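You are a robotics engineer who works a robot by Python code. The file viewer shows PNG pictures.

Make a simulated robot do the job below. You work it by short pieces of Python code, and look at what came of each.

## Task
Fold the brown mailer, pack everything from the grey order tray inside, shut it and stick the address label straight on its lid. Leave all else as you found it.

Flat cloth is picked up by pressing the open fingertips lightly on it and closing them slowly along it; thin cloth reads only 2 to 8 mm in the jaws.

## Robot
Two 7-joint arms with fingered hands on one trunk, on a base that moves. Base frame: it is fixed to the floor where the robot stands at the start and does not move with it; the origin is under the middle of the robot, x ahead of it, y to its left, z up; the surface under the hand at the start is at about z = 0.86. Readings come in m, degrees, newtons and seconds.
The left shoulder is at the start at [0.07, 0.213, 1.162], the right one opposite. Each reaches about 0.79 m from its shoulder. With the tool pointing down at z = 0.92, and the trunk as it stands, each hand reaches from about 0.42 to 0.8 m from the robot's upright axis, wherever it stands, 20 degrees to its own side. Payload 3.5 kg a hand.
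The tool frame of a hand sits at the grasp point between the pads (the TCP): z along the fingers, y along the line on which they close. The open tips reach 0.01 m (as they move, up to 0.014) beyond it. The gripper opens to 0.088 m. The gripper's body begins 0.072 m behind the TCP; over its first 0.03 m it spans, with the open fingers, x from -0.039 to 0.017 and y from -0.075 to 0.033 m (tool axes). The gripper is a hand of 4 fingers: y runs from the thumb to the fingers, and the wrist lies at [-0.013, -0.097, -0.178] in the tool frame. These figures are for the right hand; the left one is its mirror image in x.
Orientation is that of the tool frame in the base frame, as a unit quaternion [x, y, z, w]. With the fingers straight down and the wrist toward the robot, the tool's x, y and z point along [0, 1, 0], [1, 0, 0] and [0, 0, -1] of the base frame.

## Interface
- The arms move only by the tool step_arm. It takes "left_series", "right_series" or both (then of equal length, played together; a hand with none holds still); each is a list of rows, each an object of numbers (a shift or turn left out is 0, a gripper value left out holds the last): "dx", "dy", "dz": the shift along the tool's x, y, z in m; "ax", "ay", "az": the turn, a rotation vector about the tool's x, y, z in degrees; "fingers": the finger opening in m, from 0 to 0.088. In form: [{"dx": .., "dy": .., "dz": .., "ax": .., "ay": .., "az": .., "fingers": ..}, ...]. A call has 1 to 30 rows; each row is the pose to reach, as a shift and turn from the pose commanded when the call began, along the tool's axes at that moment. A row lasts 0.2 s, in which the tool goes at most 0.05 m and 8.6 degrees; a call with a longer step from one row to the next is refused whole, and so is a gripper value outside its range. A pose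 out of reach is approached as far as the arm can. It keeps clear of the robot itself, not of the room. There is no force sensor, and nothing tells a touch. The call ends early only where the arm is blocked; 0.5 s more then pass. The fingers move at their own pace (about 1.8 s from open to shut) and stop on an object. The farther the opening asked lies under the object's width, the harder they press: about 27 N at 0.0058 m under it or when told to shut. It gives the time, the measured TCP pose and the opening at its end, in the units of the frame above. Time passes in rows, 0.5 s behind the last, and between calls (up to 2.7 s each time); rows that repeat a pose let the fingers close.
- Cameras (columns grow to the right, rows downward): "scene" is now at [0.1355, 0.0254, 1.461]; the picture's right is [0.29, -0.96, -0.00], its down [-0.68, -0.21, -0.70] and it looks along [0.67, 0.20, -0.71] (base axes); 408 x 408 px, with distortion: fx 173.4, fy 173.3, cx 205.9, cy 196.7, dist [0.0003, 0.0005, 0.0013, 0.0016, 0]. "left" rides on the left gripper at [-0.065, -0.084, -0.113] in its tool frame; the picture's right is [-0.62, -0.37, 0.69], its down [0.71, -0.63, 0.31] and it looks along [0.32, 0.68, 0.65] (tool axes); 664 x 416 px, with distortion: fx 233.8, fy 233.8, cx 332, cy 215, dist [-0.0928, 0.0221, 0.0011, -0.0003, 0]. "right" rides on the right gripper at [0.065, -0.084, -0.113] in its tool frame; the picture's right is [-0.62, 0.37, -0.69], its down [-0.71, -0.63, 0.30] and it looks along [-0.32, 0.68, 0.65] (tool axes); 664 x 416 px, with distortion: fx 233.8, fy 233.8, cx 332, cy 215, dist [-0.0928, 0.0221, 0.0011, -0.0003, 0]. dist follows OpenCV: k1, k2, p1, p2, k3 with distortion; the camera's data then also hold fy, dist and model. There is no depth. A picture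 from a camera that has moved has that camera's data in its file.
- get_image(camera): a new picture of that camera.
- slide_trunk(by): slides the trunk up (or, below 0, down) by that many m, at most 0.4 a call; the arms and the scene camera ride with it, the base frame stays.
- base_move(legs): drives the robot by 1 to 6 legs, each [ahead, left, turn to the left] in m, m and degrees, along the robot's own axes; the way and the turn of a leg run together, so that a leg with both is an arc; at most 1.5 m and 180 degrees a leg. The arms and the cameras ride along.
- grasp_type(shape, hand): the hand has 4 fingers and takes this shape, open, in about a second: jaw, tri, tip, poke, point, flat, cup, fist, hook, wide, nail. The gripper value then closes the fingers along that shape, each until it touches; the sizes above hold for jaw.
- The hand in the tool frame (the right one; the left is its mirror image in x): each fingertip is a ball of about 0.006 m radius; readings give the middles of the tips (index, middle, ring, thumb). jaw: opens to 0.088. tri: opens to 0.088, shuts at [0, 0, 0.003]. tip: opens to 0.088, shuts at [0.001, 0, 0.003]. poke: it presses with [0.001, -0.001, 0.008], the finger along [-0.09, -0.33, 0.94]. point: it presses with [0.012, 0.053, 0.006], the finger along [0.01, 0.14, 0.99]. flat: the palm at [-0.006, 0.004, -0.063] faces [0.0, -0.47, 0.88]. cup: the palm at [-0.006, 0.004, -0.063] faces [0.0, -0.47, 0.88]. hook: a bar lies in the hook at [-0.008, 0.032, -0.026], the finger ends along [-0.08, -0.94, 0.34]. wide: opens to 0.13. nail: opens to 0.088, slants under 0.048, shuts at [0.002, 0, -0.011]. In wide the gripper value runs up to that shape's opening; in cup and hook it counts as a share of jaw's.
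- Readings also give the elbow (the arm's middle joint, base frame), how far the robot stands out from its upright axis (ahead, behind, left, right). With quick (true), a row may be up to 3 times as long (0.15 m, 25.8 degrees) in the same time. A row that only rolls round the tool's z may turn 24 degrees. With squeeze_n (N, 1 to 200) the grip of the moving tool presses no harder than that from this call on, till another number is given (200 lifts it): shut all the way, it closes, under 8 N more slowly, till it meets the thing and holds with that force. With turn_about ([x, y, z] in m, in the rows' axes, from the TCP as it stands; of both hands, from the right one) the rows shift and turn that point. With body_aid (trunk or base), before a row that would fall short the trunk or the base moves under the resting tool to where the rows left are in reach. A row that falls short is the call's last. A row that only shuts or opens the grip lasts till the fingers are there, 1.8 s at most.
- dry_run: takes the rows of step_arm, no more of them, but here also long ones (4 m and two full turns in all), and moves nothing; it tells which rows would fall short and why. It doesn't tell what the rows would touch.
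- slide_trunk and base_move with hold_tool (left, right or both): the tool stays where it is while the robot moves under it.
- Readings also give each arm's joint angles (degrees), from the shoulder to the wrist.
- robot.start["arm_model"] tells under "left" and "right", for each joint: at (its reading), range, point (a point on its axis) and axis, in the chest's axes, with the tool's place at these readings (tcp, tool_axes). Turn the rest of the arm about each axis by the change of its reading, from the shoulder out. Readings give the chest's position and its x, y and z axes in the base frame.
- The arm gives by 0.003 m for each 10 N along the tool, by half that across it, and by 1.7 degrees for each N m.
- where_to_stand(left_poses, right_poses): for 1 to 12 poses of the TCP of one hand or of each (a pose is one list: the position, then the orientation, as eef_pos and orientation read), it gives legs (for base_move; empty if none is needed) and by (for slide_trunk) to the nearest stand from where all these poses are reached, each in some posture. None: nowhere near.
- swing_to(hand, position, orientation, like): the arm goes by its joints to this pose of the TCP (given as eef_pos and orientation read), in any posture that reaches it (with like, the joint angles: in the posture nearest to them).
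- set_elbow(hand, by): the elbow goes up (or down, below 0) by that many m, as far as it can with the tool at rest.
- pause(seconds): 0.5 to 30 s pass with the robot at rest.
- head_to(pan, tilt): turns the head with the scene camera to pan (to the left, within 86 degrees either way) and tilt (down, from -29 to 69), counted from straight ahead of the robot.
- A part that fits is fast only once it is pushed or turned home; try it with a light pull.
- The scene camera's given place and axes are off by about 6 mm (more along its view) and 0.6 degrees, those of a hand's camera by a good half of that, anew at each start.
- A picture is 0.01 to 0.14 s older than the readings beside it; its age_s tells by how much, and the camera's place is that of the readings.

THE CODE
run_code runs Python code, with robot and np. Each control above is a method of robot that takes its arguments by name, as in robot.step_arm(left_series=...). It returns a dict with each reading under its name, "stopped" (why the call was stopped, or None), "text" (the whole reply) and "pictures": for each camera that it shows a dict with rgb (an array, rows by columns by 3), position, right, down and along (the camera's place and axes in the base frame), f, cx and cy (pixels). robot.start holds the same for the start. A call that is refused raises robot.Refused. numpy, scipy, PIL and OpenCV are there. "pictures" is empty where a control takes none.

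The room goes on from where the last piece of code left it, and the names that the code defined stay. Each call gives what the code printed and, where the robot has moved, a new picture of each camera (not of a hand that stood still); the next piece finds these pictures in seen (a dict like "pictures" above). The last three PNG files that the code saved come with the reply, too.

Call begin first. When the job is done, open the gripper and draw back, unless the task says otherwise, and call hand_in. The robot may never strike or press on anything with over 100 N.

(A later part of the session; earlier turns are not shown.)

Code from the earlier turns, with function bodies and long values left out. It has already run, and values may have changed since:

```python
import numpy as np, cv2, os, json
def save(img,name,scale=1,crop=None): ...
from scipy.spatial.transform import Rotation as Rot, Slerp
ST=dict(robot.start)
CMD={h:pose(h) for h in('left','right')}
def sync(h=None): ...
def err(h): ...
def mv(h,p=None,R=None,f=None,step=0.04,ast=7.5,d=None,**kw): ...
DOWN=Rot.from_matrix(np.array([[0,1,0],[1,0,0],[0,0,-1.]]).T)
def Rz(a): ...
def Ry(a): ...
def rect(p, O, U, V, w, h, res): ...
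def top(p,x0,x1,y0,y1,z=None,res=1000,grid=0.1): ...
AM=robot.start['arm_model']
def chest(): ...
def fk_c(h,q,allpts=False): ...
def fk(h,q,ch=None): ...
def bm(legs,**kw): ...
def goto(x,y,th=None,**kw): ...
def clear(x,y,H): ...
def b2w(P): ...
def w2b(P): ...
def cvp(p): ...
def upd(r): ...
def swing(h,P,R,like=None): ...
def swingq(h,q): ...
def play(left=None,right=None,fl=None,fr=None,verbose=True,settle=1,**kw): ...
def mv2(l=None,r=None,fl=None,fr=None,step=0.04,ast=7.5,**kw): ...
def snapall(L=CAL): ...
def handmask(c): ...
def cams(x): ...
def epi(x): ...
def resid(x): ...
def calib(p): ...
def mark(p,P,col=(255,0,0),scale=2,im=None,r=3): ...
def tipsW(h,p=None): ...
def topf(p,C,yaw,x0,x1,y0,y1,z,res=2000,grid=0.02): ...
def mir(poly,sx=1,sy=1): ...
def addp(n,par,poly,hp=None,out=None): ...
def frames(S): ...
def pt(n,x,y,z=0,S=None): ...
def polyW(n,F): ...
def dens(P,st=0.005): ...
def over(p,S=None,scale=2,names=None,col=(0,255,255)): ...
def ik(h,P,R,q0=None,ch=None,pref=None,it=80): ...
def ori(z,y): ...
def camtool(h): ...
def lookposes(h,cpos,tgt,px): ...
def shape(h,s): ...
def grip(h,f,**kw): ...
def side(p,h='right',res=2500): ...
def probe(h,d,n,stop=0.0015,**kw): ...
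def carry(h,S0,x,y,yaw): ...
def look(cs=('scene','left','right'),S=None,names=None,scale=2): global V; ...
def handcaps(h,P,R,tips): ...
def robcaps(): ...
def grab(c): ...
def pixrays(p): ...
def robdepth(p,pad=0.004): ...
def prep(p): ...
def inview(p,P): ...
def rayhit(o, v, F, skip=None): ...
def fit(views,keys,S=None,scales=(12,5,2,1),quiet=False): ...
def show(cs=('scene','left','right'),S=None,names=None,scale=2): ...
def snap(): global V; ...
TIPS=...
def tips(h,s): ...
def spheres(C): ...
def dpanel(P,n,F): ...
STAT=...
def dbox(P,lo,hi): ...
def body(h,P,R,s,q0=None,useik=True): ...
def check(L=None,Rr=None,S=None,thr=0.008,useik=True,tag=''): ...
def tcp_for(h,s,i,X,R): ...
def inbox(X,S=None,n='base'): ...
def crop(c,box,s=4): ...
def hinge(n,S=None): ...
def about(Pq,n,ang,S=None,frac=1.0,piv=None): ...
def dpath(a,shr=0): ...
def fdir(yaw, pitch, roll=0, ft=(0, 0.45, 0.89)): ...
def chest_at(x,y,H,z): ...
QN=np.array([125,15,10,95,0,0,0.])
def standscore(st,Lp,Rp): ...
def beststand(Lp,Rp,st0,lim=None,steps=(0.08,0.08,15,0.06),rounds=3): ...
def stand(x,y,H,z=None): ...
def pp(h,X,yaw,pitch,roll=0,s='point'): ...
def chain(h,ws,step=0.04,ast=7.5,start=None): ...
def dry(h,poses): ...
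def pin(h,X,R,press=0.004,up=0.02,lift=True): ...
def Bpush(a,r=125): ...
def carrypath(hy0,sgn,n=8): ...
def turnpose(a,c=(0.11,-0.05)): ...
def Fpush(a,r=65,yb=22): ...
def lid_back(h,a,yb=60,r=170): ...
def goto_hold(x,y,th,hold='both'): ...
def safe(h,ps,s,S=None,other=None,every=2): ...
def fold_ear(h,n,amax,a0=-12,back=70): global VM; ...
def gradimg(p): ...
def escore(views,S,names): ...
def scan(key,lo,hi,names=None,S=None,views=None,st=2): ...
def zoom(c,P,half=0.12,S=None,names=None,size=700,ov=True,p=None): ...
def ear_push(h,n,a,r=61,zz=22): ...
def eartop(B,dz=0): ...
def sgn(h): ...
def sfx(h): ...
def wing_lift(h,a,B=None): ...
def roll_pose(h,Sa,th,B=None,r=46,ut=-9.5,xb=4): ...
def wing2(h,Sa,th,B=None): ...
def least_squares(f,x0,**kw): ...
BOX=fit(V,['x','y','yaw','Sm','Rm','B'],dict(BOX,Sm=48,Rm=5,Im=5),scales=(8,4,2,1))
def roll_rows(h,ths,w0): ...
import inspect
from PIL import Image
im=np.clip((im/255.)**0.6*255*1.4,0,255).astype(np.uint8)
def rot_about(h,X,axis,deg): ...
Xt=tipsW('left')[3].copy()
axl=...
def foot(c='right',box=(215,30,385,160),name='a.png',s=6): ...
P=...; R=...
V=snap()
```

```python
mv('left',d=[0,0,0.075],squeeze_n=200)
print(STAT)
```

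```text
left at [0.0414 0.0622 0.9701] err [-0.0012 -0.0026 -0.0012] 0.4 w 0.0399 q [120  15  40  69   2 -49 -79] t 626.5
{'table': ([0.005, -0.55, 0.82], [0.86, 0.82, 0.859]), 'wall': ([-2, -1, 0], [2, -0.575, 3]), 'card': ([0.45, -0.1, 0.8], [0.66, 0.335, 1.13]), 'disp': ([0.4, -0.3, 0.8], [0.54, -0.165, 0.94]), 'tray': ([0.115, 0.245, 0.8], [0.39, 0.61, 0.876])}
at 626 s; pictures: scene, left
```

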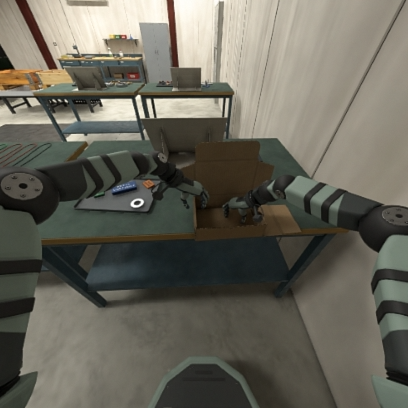

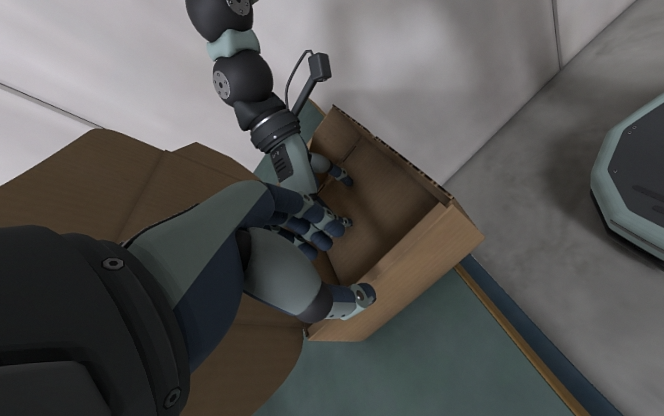

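```python
print('right R euler', (CMD['right'][1]*DOWN.inv()).as_euler('ZYX',degrees=True), CMD['right'][0], inbox(CMD['right'][0],BOX))
RpinR=CMD['right'][1]
mv('right',d=[0,0,0.012],step=0.008,verbose=False)
mv('right',d=[0,0,0.10])
V=snap()
BOX=fit(V,['x','y','yaw','B','L','Sp'],BOX)
show(['scene','left','right'],BOX)
Rpl=Rz(BOX['yaw']-180-55)*DOWN
Ppl=pt('base',-8,-32); Ppl[2]=0.8715
Lp=(Ppl,Rpl,0.06)
for a in [-3.5,10,25,45]:
    P,R=wing_lift('right',a); check(Lp,(P,R,'nail'),dict(BOX,Sp=a),tag='lift%d'%a)
for Sa,th in [(60,10),(75,25),(90,40),(90,60)]:
    P,R,S=wing2('right',Sa,th); check(Lp,(P,R,'nail'),S,tag='w2 %d %d'%(Sa,th))
for Sa,th in [(47,8),(60,20),(75,40),(90,60),(90,90),(90,120),(90,150),(90,180)]:
    P,R,w,S=roll_pose('right',Sa,th); check(Lp,(P,R,w),S,tag='roll %d %d w%.3f'%(Sa,th,w))
```

```text
right R euler [56.7277  1.      0.    ] [ 0.0614 -0.09    0.8655] [-9.3577 32.642   4.    ]
right at [ 0.0607 -0.0896  0.9771] err [-0.0007  0.0004 -0.0004] 0.3 w 0.0593 q [115  28  64  71  44 -32 -91] t 628.4
fit {'x': 0.0523, 'y': -0.0571, 'yaw': 181.9, 'B': 88.0, 'L': -0.8, 'Sp': 0.7} med 0.44 n 953
lift-3 L q[109, 1, 48, 68, 21, -15, -56]  m24 i2-base:0 m2-base:0 r2-base:3 t2-base:0 i2-table:3 m2-table:3 r2-table:6 t2-table:3 | R q[81, 65, 70, 68, -4, -48, -104]  m66 t2-Ip:-8 t2-table:-0 | hh i1-i1:214
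lift10 L q[109, 1, 48, 68, 21, -15, -56]  m24 i2-base:0 m2-base:0 r2-base:3 t2-base:0 i2-table:3 m2-table:3 r2-table:6 t2-table:3 | R q[90, 64, 68, 67, 8, -52, -108]  m63 t2-Ip:-6 | hh i1-i1:213
lift25 L q[109, 1, 48, 68, 21, -15, -56]  m24 i2-base:0 m2-base:0 r2-base:3 t2-base:0 i2-table:3 m2-table:3 r2-table:6 t2-table:3 | R q[99, 60, 64, 65, 20, -58, -114]  m57 t2-Ip:-3 | hh i1-i2:204
lift45 L q[109, 1, 48, 68, 21, -15, -56]  m24 i2-base:0 m2-base:0 r2-base:3 t2-base:0 i2-table:3 m2-table:3 r2-table:6 t2-table:3 | R q[109, 52, 59, 62, 31, -63, -119]  m52 t2-Ip:-1 | hh i1-i2:184
w2 60 10 L q[109, 1, 48, 68, 21, -15, -56]  m24 i2-base:0 m2-base:0 r2-base:3 t2-base:0 i2-table:3 m2-table:3 r2-table:6 t2-table:3 | R q[114, 46, 56, 62, 35, -67, -121]  m48 t2-Ip:-1 | hh pi-i2:154
w2 75 25 L q[109, 1, 48, 68, 21, -15, -56]  m24 i2-base:0 m2-base:0 r2-base:3 t2-base:0 i2-table:3 m2-table:3 r2-table:6 t2-table:3 | R q[117, 39, 55, 65, 38, -66, -122]  m46 t2-Ip:-2 | hh pi-i2:118
w2 90 40 L q[109, 1, 48, 68, 21, -15, -56]  m24 i2-base:0 m2-base:0 r2-base:3 t2-base:0 i2-table:3 m2-table:3 r2-table:6 t2-table:3 | R q[115, 37, 61, 71, 36, -59, -116]  m48 t2-Ip:-2 | hh wrist2-i1:72
w2 90 60 L q[109, 1, 48, 68, 21, -15, -56]  m24 i2-base:0 m2-base:0 r2-base:3 t2-base:0 i2-table:3 m2-table:3 r2-table:6 t2-table:3 | R q[113, 37, 62, 73, 35, -55, -115]  m49 t2-Ip:-2 | hh wrist2-i1:51
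roll 47 8 w0.055 L q[109, 1, 48, 68, 21, -15, -56]  m24 i2-base:0 m2-base:0 r2-base:3 t2-base:0 i2-table:3 m2-table:3 r2-table:6 t2-table:3 | R q[80, 36, 78, 16, 0, -109, -108] UNREACH 0.071 m6 i1-Ip:3 i2-Ip:-4 m1-Ip:3 m2-Ip:-4 r1-Ip:5 r2-Ip:-6 | hh i1-m2:199
roll 60 20 w0.055 L q[109, 1, 48, 68, 21, -15, -56]  m24 i2-base:0 m2-base:0 r2-base:3 t2-base:0 i2-table:3 m2-table:3 r2-table:6 t2-table:3 | R q[85, 34, 72, 17, 0, -106, -106] UNREACH 0.044 m9 i2-Ip:-1 m2-Ip:-1 r2-Ip:-0 | hh i1-m2:175
roll 75 40 w0.055 L q[109, 1, 48, 68, 21, -15, -56]  m24 i2-base:0 m2-base:0 r2-base:3 t2-base:0 i2-table:3 m2-table:3 r2-table:6 t2-table:3 | R q[89, 28, 66, 16, 0, -103, -103] UNREACH 0.012 m12 i2-Ip:-2 m2-Ip:-2 r2-Ip:1 | hh pi-m2:133
roll 90 60 w0.055 L q[109, 1, 48, 68, 21, -15, -56]  m24 i2-base:0 m2-base:0 r2-base:3 t2-base:0 i2-table:3 m2-table:3 r2-table:6 t2-table:3 | R q[97, 28, 58, 31, 18, -91, -119]  m24 i2-Ip:-2 m2-Ip:-2 r2-Ip:1 | hh pi-m2:85
roll 90 90 w0.055 L q[109, 1, 48, 68, 21, -15, -56]  m24 i2-base:0 m2-base:0 r2-base:3 t2-base:0 i2-table:3 m2-table:3 r2-table:6 t2-table:3 | R q[95, 28, 59, 33, 18, -88, -119]  m27 t2-eFp:6 t2-eBp:7 t2-Sp:-1 i2-Ip:-2 m2-Ip:-2 r2-Ip:1 | hh i1-m2:67
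roll 90 120 w0.048 L q[109, 1, 48, 68, 21, -15, -56]  m24 i2-base:0 m2-base:0 r2-base:3 t2-base:0 i2-table:3 m2-table:3 r2-table:6 t2-table:3 | R q[103, 25, 48, 42, 27, -77, -125]  m38 t2-eFp:5 t2-eBp:6 t2-Sp:-1 i2-Ip:-1 m2-Ip:-2 r2-Ip:1 | hh i1-r2:58
roll 90 150 w0.034 L q[109, 1, 48, 68, 21, -15, -56]  m24 i2-base:0 m2-base:0 r2-base:3 t2-base:0 i2-table:3 m2-table:3 r2-table:6 t2-table:3 | R q[107, 20, 42, 45, 33, -70, -128]  m43 t2-eFp:5 t2-eBp:6 t2-Sp:-1 i2-Ip:-1 m2-Ip:-1 r2-Ip:0 | hh i1-r1:55
roll 90 180 w0.012 L q[109, 1, 48, 68, 21, -15, -56]  m24 i2-base:0 m2-base:0 r2-base:3 t2-base:0 i2-table:3 m2-table:3 r2-table:6 t2-table:3 | R q[106, 20, 40, 44, 32, -70, -129]  m42 i2-eFp:2 m2-eFp:7 t2-eFp:5 m2-eBp:5 r2-eBp:5 t2-eBp:6 i2-Sp:8 m2-Sp:8 r2-Sp:8 t2-Sp:-1 i2-Ip:-1 m2-Ip:-1 r2-Ip:-1 t2-Ip:8 | hh i1-r1:66
at 628 s; pictures: scene, right, a.png, b.png, c.png
```

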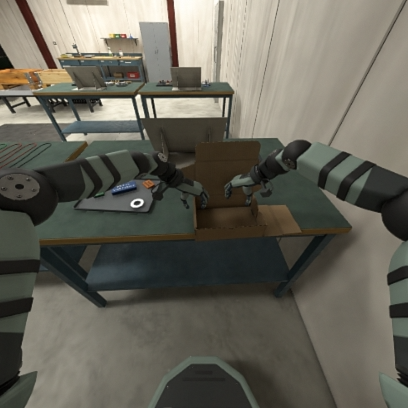

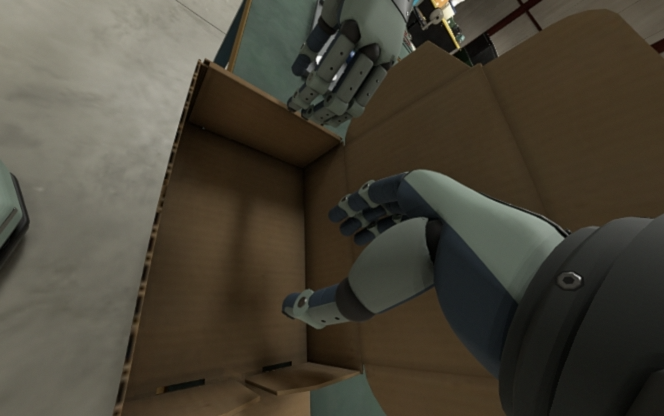

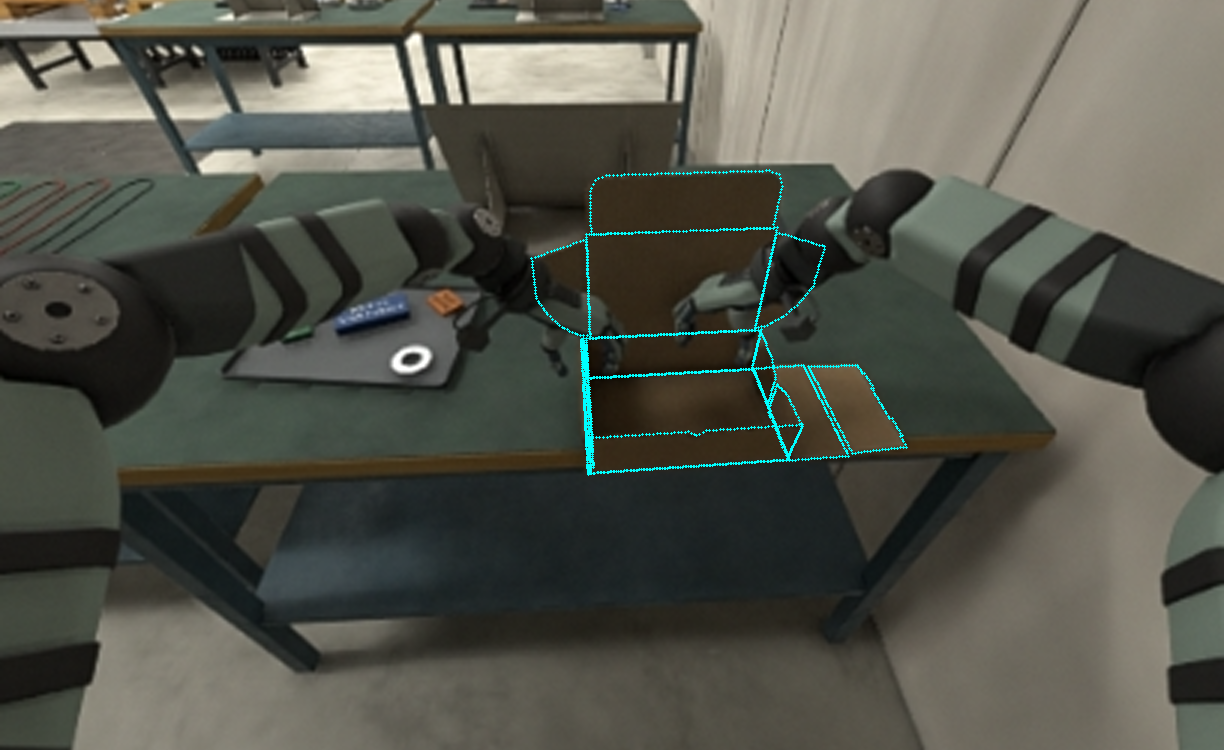

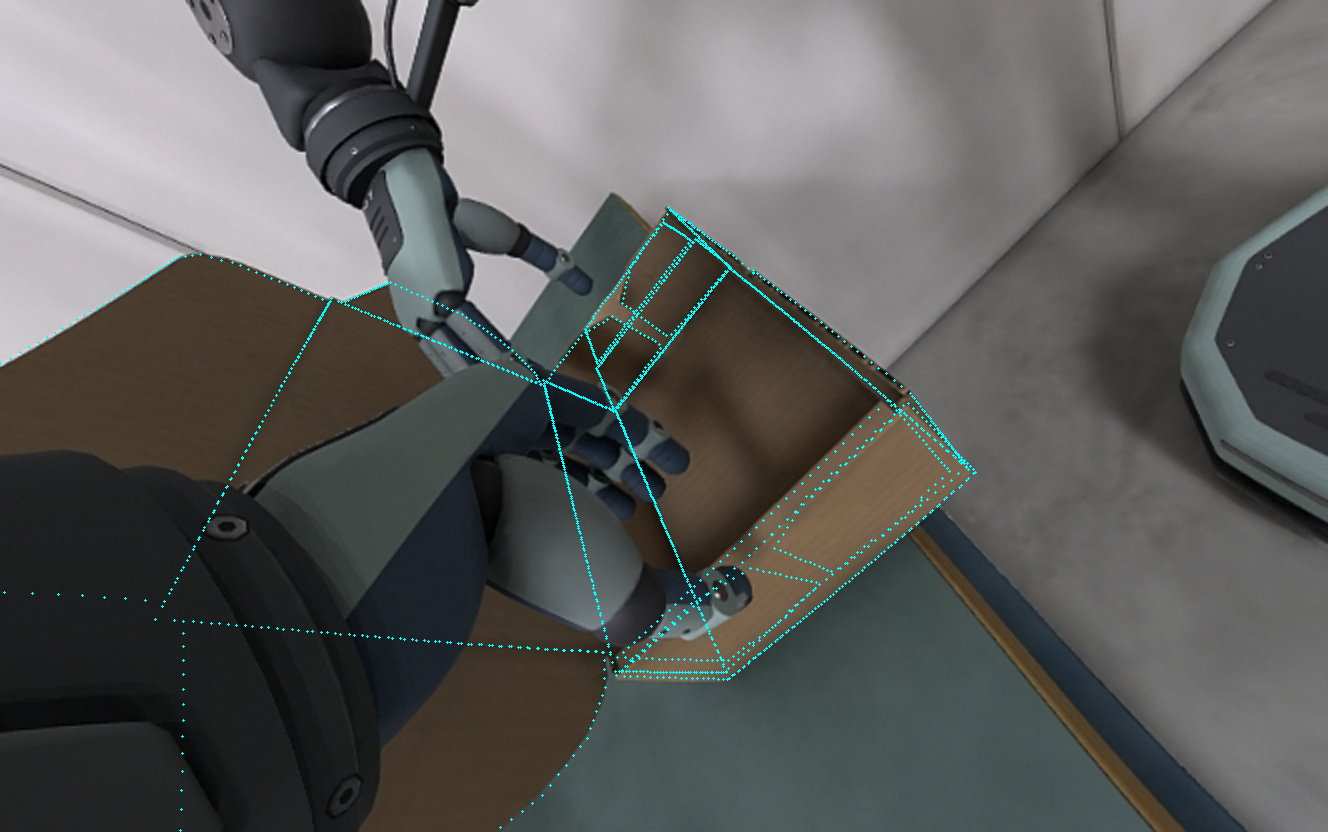

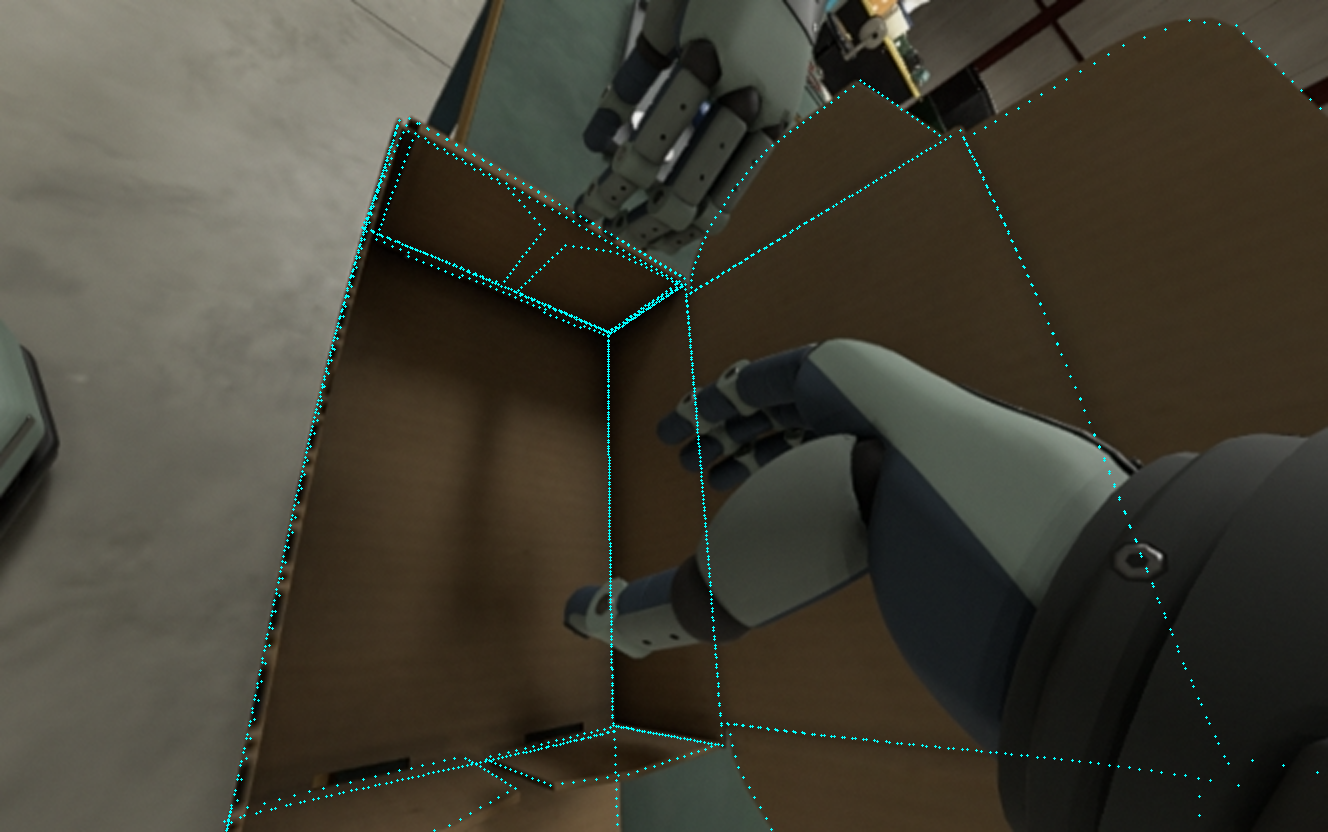

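```python
Rp_=[wing_lift('right',a)[:2] for a in [-3.5,25,45]]+[wing2('right',*a)[:2] for a in [(75,25),(90,60)]]+[roll_pose('right',*a)[:2] for a in [(47,8),(60,20),(90,60),(90,120),(90,180)]]
Lp_=[(Ppl+[0,0,0.1],Rpl),(Ppl,Rpl)]
print(ST['robot x, y, heading'],ST['chest position'],ST['stands out'])
for st in [(-0.538,0.06,-2.8,1.11),(-0.48,0.03,-3,1.11),(-0.46,0.03,0,1.11),(-0.48,0.03,5,1.11),(-0.48,0.0,10,1.11),(-0.45,0.05,5,1.15),(-0.48,0.03,10,1.13),(-0.5,0.0,10,1.13)]:
    ch=chest_at(*st); ys=[]; q=QN.copy()
    for P,R in Rp_:
        q,e,m=ik('right',P,R,q,ch); ys.append(fk('right',q,ch)[2][:,1].min())
    print(st,round(standscore(st,Lp_,[]),1),round(standscore(st,[],Rp_),1),'min joint Y',round(min(ys),3))
```

```text
[np.float64(-0.5379), np.float64(0.0595), -2.8] [-0.5354  0.0603  1.1109] [0.664, 0.265, 0.351, 0.407]
(-0.538, 0.06, -2.8, 1.11) 14.3 -141.9 min joint Y -0.477
(-0.48, 0.03, -3, 1.11) 18.7 -5.5 min joint Y -0.488
(-0.46, 0.03, 0, 1.11) 17.0 9.7 min joint Y -0.49
(-0.48, 0.03, 5, 1.11) 12.6 8.3 min joint Y -0.49
(-0.48, 0.0, 10, 1.11) 11.3 18.6 min joint Y -0.49
(-0.45, 0.05, 5, 1.15) 11.1 8.9 min joint Y -0.49
(-0.48, 0.03, 10, 1.13) 7.7 11.3 min joint Y -0.49
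(-0.5, 0.0, 10, 1.13) 9.8 12.9 min joint Y -0.49
at 628 s; pictures: none, as the robot has not moved
```

```python
mv2(l=(CMD['left'][0]+[-0.005,0,0.03],None),r=(CMD['right'][0]+[-0.01,0,0.03],None))
r=goto_hold(-0.465,0.015,3); sync()
print(ST['robot x, y, heading'],ST['stands out'],ST['right_elbow'] if 'right_elbow' in ST else [k for k in ST])
P0,R0=wing_lift('right',-3.5)
Pa=P0+[-0.04,-0.02,0.0]
ps=chain('right',[(Pa+[0,0.05,0.15],R0),(Pa+[0,0,0.08],R0)])
safe('right',ps,0.06,every=3)
print(dry('right',ps))
```

```text
left at [0.0362 0.0627 1.0005] err [-0.0014 -0.0021 -0.0008] 0.4 w 0.0399 q [123  16  44  71   8 -51 -81] t 629.8
right at [ 0.049  -0.0909  1.0075] err [-0.0025 -0.0009  0.    ] 0.3 w 0.0593 q [119  30  64  74  46 -34 -89] t 629.8
base [np.float64(-0.4663), np.float64(0.0163), 3.0] None [] [0.569, 0.265, 0.378, 0.477] 633.1
[np.float64(-0.4663), np.float64(0.0163), 3.0] [0.569, 0.265, 0.378, 0.477] [-0.1838 -0.3757  1.2312]
[ 0.0349 -0.1287  1.0052] R 
[-0.0087 -0.2391  1.0011] R 
[-0.0232 -0.3093  0.953 ] R 
[-0.0232 -0.326   0.9297] R 
every row is in reach
at 633 s; pictures: scene, right, left
```

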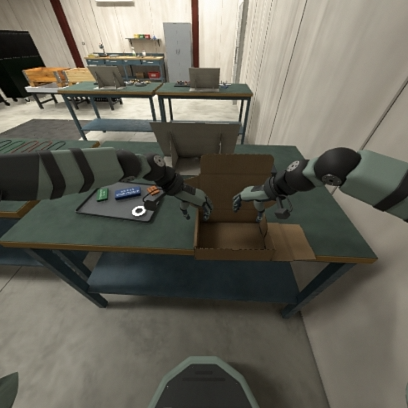

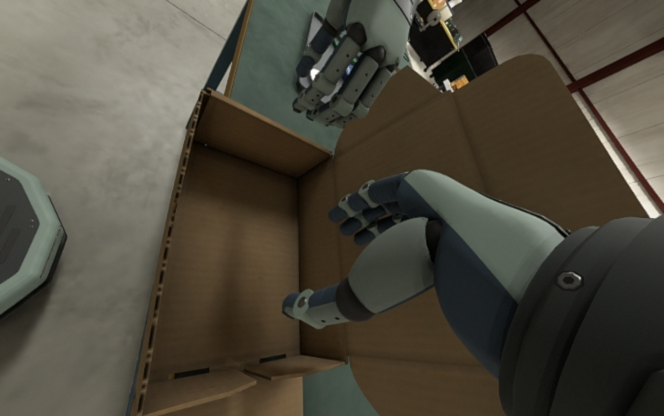

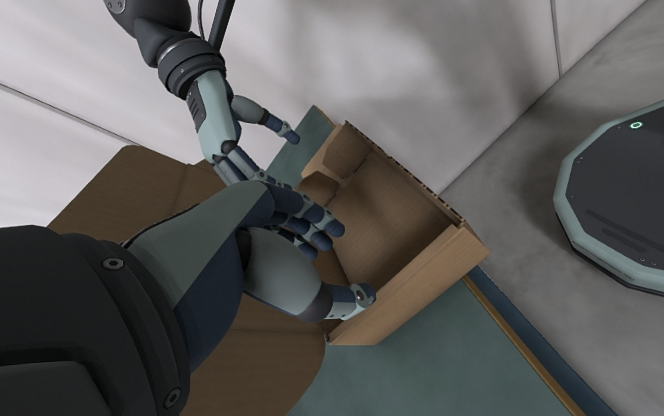

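```python
r=play(right=ps[:len(ps)//2]); print(ST['right_elbow'],ST['stands out'])
r=play(right=ps[len(ps)//2:]); print(ST['right_elbow'],ST['stands out'])
shape('right','nail'); grip('right',0.047,settle=2)
mv('left',Ppl+[-0.005,0,0.11],Rpl,f=0.06)
V=snap()
BOX=fit(V,['x','y','yaw','B','L','Sp'],BOX)
show(['scene','left','right'],BOX)
print(ST['right_fingertips'],TIPS['nail'])
```

```text
right at [-0.0062 -0.2369  1.0017] err [0.0024 0.0023 0.0006] 0.3 w 0.0593 q [127  93  66 120  40 -23 -97] t 635.2
[-0.3563 -0.4911  1.1081] [0.564, 0.265, 0.378, 0.573]
right at [-0.0223 -0.3236  0.931 ] err [0.0009 0.0023 0.0013] 0.2 w 0.0593 q [ 121  104   58  108   33  -36 -117] t 636.5
[-0.4052 -0.4837  1.0744] [0.564, 0.265, 0.378, 0.562]
right at [-0.0222 -0.3236  0.9314] err [0.001  0.0023 0.0017] 0.2 w 0.0472 q [ 121  104   58  108   33  -36 -117] t 638.9
left at [ 0.0558 -0.0231  0.9815] err [0.0016 0.0018 0.    ] 0.4 w 0.057 q [130   7  50  92  21 -17 -47] t 641.3
fit {'x': 0.052, 'y': -0.0562, 'yaw': 182.1, 'B': 87.7, 'L': 0.4, 'Sp': -0.1} med 0.48 n 1212
[[-0.0008, 0.0291, -0.0108], [-0.0068, -0.003, -0.0405], [-0.0211, -0.0056, -0.0467], [0.0003, -0.03, -0.0101]] [[0, 0.03, -0.011], [-0.008, -0.003, -0.04], [-0.021, -0.0055, -0.047], [0.001, -0.029, -0.011]]
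at 641 s; pictures: scene, right, left, a.png, b.png, c.png
```

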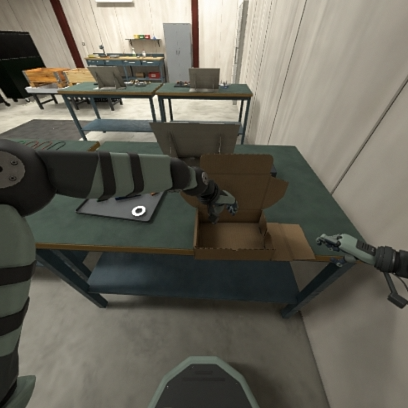

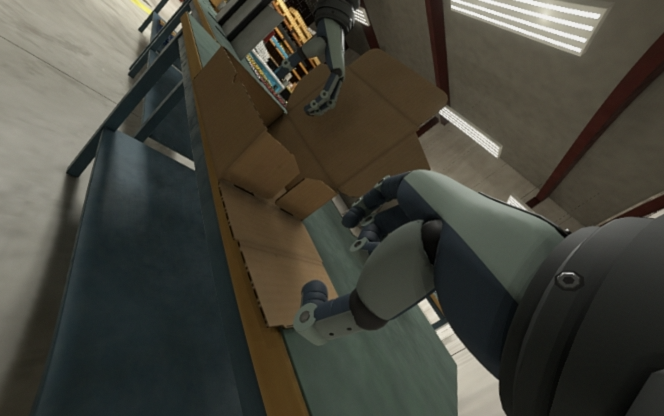

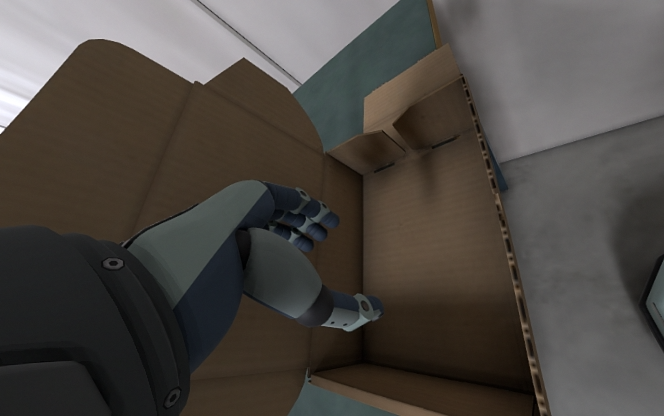

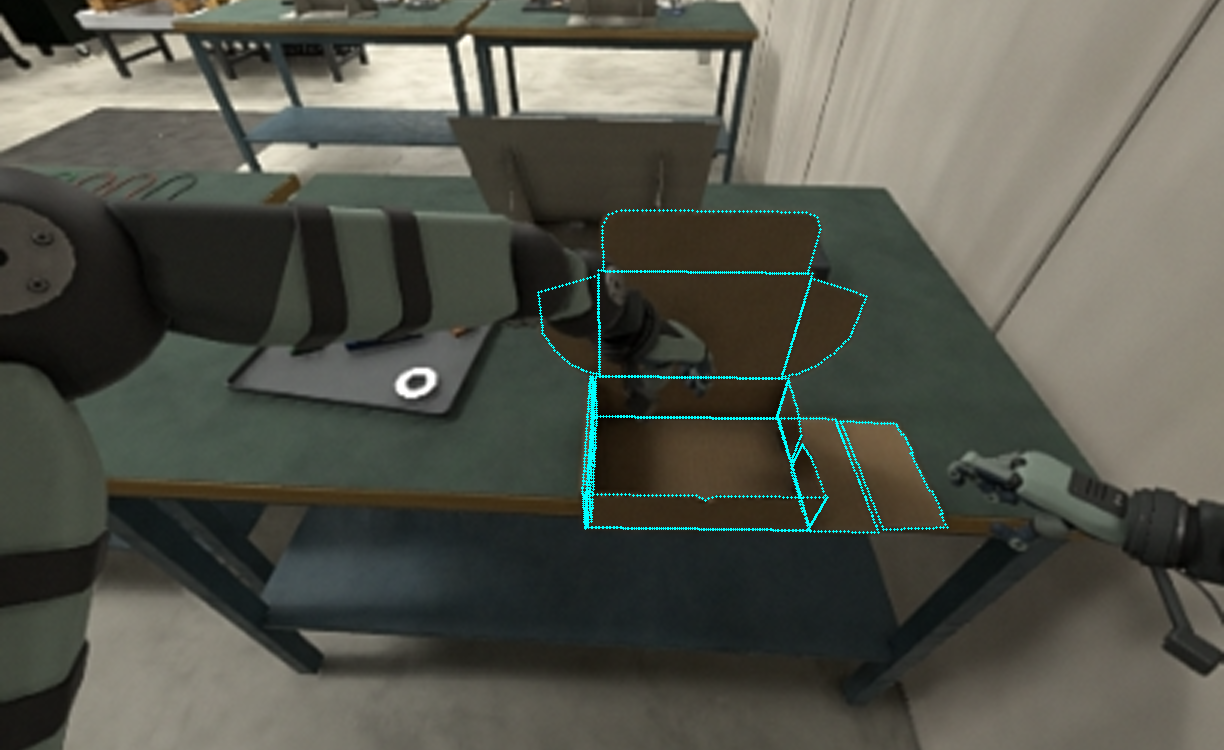

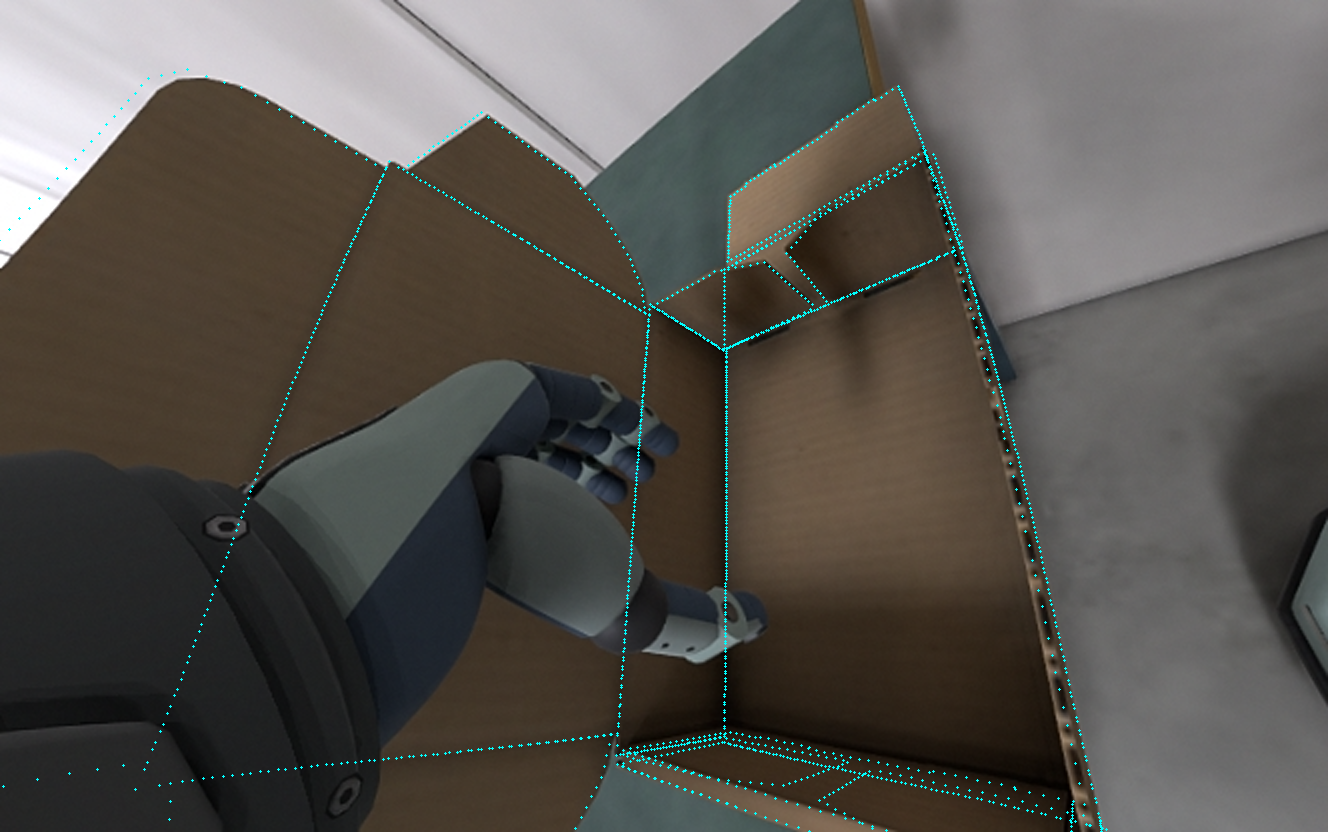

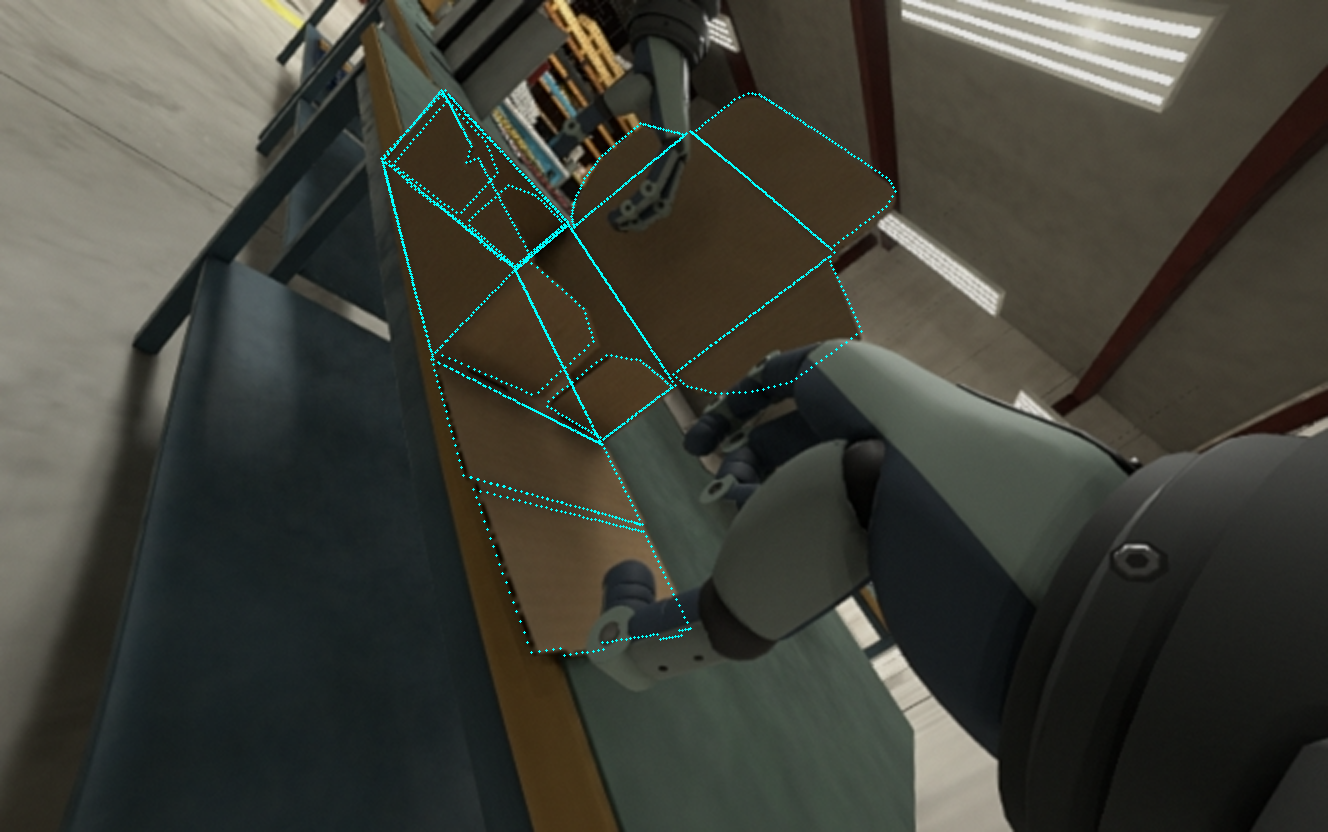

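```python
r=upd(robot.set_elbow(hand='right',by=0.08)); print(ST['right_elbow'],ST['stands out'],ST['right_joint angles'],err('right'))
V=snap()
im=top(V['right'],-0.06,0.12,-0.42,-0.12,0.859,0.0004,0.02)
save(im,'a.png')
save(top(V['scene'],-0.1,0.2,-0.6,0.1,0.859,0.0007,0.05),'b.png')
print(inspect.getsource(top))
print(pt('Ip',76,281),pt('Ip',64,271))
```

```text
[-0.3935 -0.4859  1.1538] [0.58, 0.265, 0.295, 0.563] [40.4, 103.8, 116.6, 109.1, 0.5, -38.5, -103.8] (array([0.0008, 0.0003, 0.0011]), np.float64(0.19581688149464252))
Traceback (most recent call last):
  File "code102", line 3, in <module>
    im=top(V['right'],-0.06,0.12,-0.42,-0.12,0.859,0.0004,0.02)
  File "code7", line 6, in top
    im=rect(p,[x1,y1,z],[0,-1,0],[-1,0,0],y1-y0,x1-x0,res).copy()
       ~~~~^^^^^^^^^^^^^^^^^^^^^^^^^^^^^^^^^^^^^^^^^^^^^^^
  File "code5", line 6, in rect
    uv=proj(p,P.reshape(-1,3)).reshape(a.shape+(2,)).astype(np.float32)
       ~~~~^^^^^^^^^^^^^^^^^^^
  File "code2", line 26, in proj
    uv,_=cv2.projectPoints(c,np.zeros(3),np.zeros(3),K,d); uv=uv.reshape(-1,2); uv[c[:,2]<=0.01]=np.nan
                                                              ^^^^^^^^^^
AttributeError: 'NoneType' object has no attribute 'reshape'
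at 644 s; pictures: scene
```

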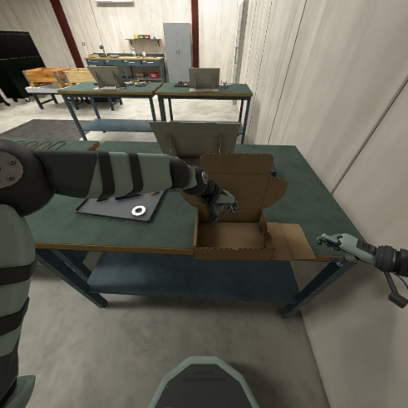

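```python
r=upd(robot.set_elbow(hand='right',by=0.13)); print(ST['right_elbow'],ST['stands out'],ST['right_joint angles'],err('right'))
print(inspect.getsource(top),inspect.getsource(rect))
V=snap()
save(top(V['right'],-0.06,0.12,-0.42,-0.12,0.859,3000,0.02),'a.png')
save(top(V['scene'],-0.1,0.2,-0.6,0.1,0.859,1500,0.05),'b.png')
print(pt('Ip',76,281),pt('Ip',64,271))
```

```text
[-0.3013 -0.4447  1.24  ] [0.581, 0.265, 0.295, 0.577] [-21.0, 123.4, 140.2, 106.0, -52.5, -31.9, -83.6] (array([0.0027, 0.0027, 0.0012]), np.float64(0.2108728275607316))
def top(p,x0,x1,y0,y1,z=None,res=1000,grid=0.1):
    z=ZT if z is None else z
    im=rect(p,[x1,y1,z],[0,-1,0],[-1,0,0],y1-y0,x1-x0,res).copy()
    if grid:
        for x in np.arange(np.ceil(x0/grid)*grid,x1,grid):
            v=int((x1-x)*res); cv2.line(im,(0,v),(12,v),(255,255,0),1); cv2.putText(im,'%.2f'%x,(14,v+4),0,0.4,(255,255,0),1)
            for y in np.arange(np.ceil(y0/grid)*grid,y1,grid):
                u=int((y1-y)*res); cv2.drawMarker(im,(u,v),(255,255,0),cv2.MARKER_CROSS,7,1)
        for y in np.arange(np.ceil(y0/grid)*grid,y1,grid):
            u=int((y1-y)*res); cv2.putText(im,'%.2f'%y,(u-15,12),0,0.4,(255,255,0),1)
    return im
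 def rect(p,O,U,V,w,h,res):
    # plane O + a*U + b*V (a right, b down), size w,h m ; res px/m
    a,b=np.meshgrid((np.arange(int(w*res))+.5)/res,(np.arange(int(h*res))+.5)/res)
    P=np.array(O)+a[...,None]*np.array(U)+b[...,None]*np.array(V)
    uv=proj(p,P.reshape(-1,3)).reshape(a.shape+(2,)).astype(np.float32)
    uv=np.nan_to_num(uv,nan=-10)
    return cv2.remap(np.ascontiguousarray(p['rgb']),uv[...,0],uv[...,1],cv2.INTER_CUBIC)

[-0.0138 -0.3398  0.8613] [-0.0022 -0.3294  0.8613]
at 646 s; pictures: scene, a.png, b.png
```

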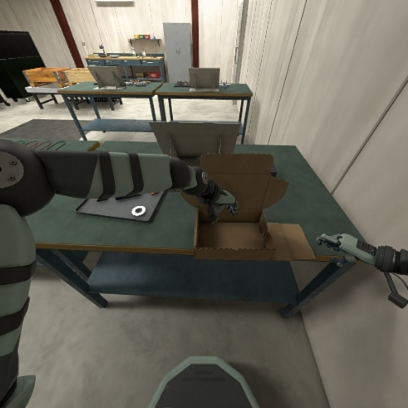

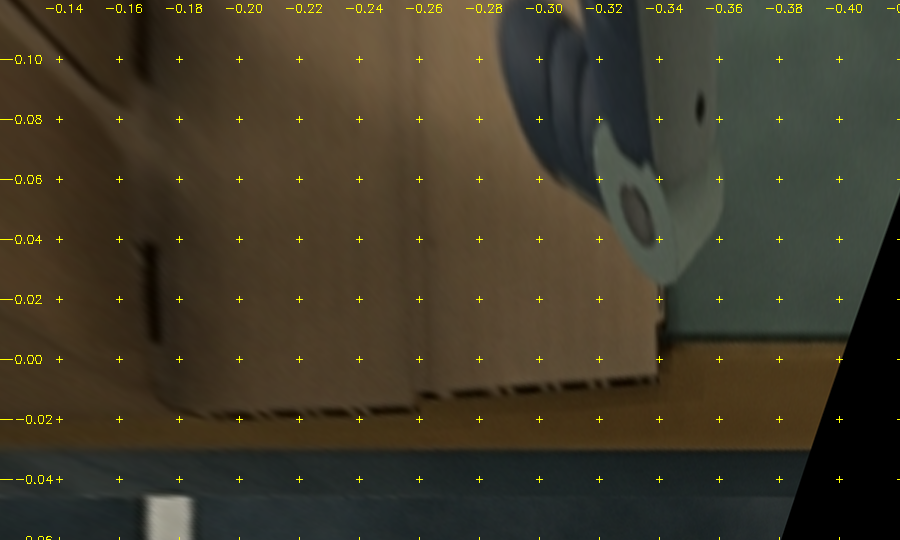

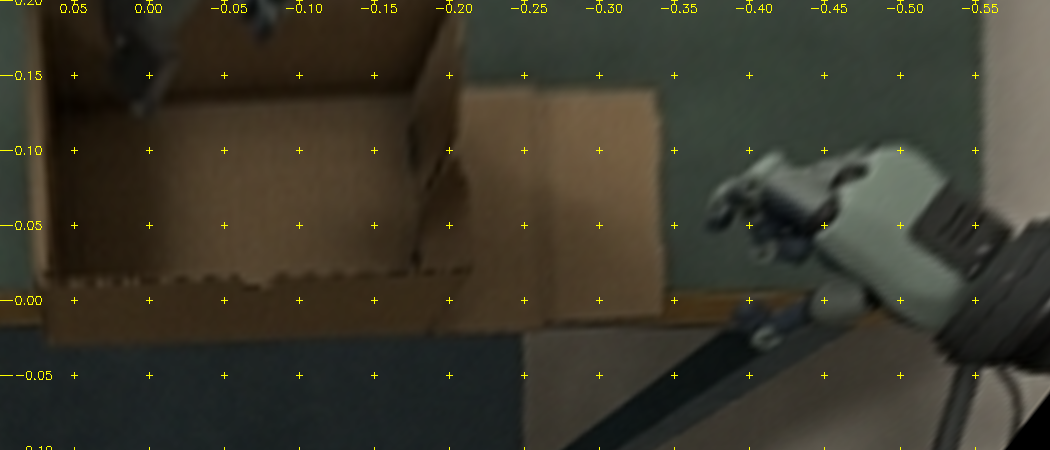

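```python
print(AM['right']['range'])
r=upd(robot.set_elbow(hand='right',by=-0.10)); print(ST['right_elbow'],ST['stands out'],ST['right_joint angles'],err('right'))
Ppl=pt('base',-6,-32); Ppl[2]=0.8715
pin('left',Ppl,Rpl,press=0.005,lift=False)
def wing_lift(h,a,B=None,x0=68):
    B=B or BOX; s=sgn(h); k=sfx(h); S=dict(B,**{'S'+k:a})
    yaw=np.interp(a,[0,60,90],[50,75,85]); pitch=np.interp(a,[0,45,90],[32,20,8])
    R=Rz(B['yaw']-180+s*yaw)*Ry(-pitch)*DOWN
    X=pt('I'+k,np.interp(a,[5,50],[x0,50]),s*271,-9,S); return tcp_for(h,'nail',3,X,R),R
P0,R0=wing_lift('right',-3.5)
Pa=P0+[-0.04,-0.012,0.0]
ps=chain('right',[(Pa+[0,0,0.05],R0),(Pa,R0)],step=0.025)
print(dry('right',ps))
r=play(right=ps); print(ST['right_elbow'],ST['stands out'],tipsW('right'))
V=snap(); show(['right'],BOX)
```

```text
[[-66.0, 170.0], [-23.0, 147.0], [-147.0, 147.0], [2.0, 144.0], [-84.0, 84.0], [-115.0, 115.0], [-172.0, 172.0]]
[-0.399  -0.4902  1.1411] [0.58, 0.265, 0.294, 0.563] [52.6, 102.3, 107.3, 108.8, 5.6, -38.3, -106.5] (array([0.0022, 0.0023, 0.001 ]), np.float64(0.18005365987666758))
left at [ 0.0581 -0.0249  0.8722] err [ 0.0012 -0.0009  0.0057] 0.4 w 0.0586 q [117   4  45  91  16  -4 -51] t 650.6
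every row is in reach
right at [-0.0262 -0.3185  0.8513] err [ 0.0006 -0.0012  0.0016] 0.3 w 0.047 q [  49   96   97  105   -4  -36 -112] t 652.1
[-0.3765 -0.4903  1.1135] [0.579, 0.265, 0.279, 0.565] [[-0.0138 -0.3041  0.8759]
 [-0.0357 -0.3415  0.8841]
 [-0.0278 -0.3547  0.8879]
 [-0.0455 -0.3425  0.844 ]]
at 652 s; pictures: scene, right, left, a.png
```

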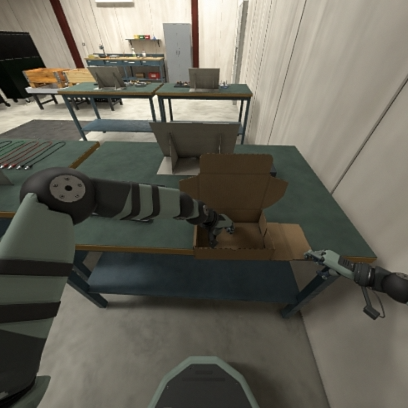

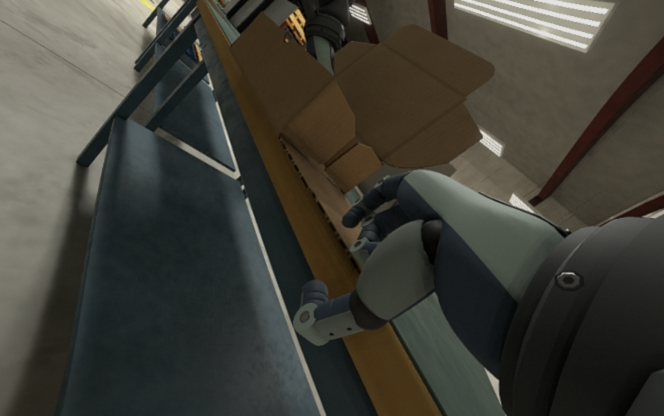

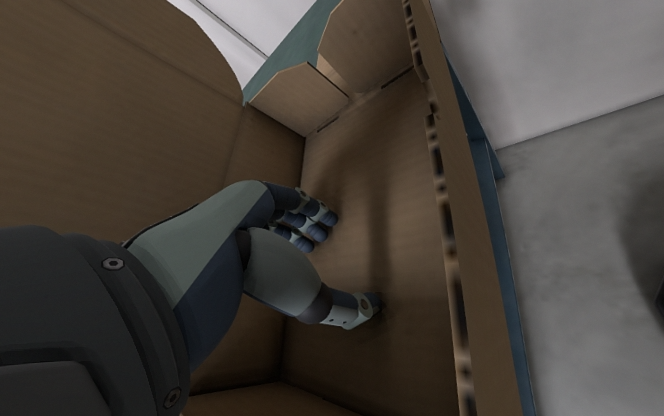

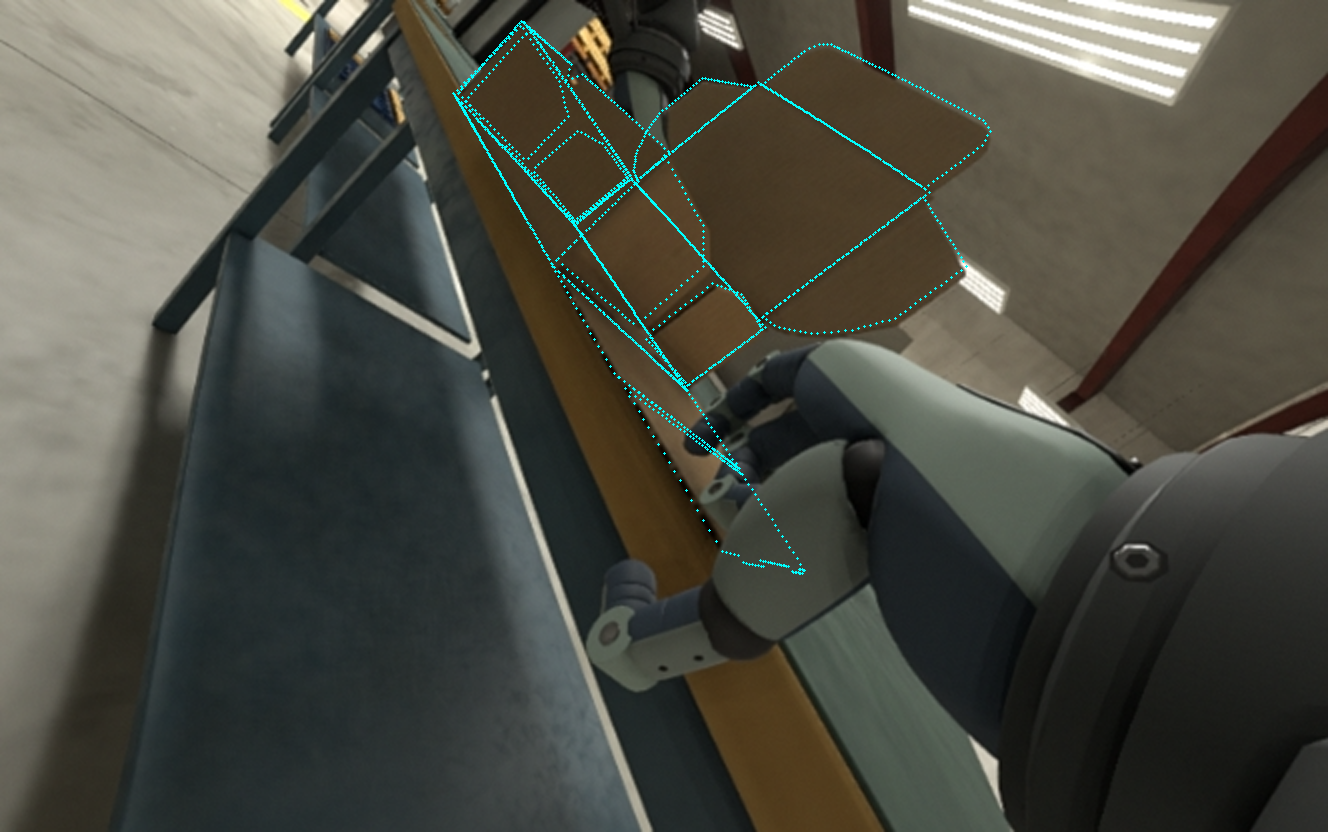

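```python
mv('right',P0,R0,step=0.012,settle=2); print(tipsW('right')[3],inbox(tipsW('right')[3],BOX))
V=snap(); save(zoom('right',tipsW('right')[3],0.06,BOX),'a.png')
r=play(right=[wing_lift('right',a) for a in [-2,0,2,4,6,8]],settle=2)
V=snap(); save(over(V['right'],dict(BOX,Sp=8),2),'b.png')
```

```text
right at [ 0.0133 -0.306   0.8515] err [ 0.     -0.0007  0.0018] 0.3 w 0.047 q [  53   89   99  100    2  -34 -112] t 654.4
[-0.006  -0.33    0.8442] [ 67.858  271.4638 -17.3232]
right at [ 0.0133 -0.305   0.8783] err [ 0.0001 -0.0003  0.0006] 0.1 w 0.0451 q [  58   90  103  100   13  -37 -114] t 656.6
at 657 s; pictures: scene, right, a.png, b.png
```

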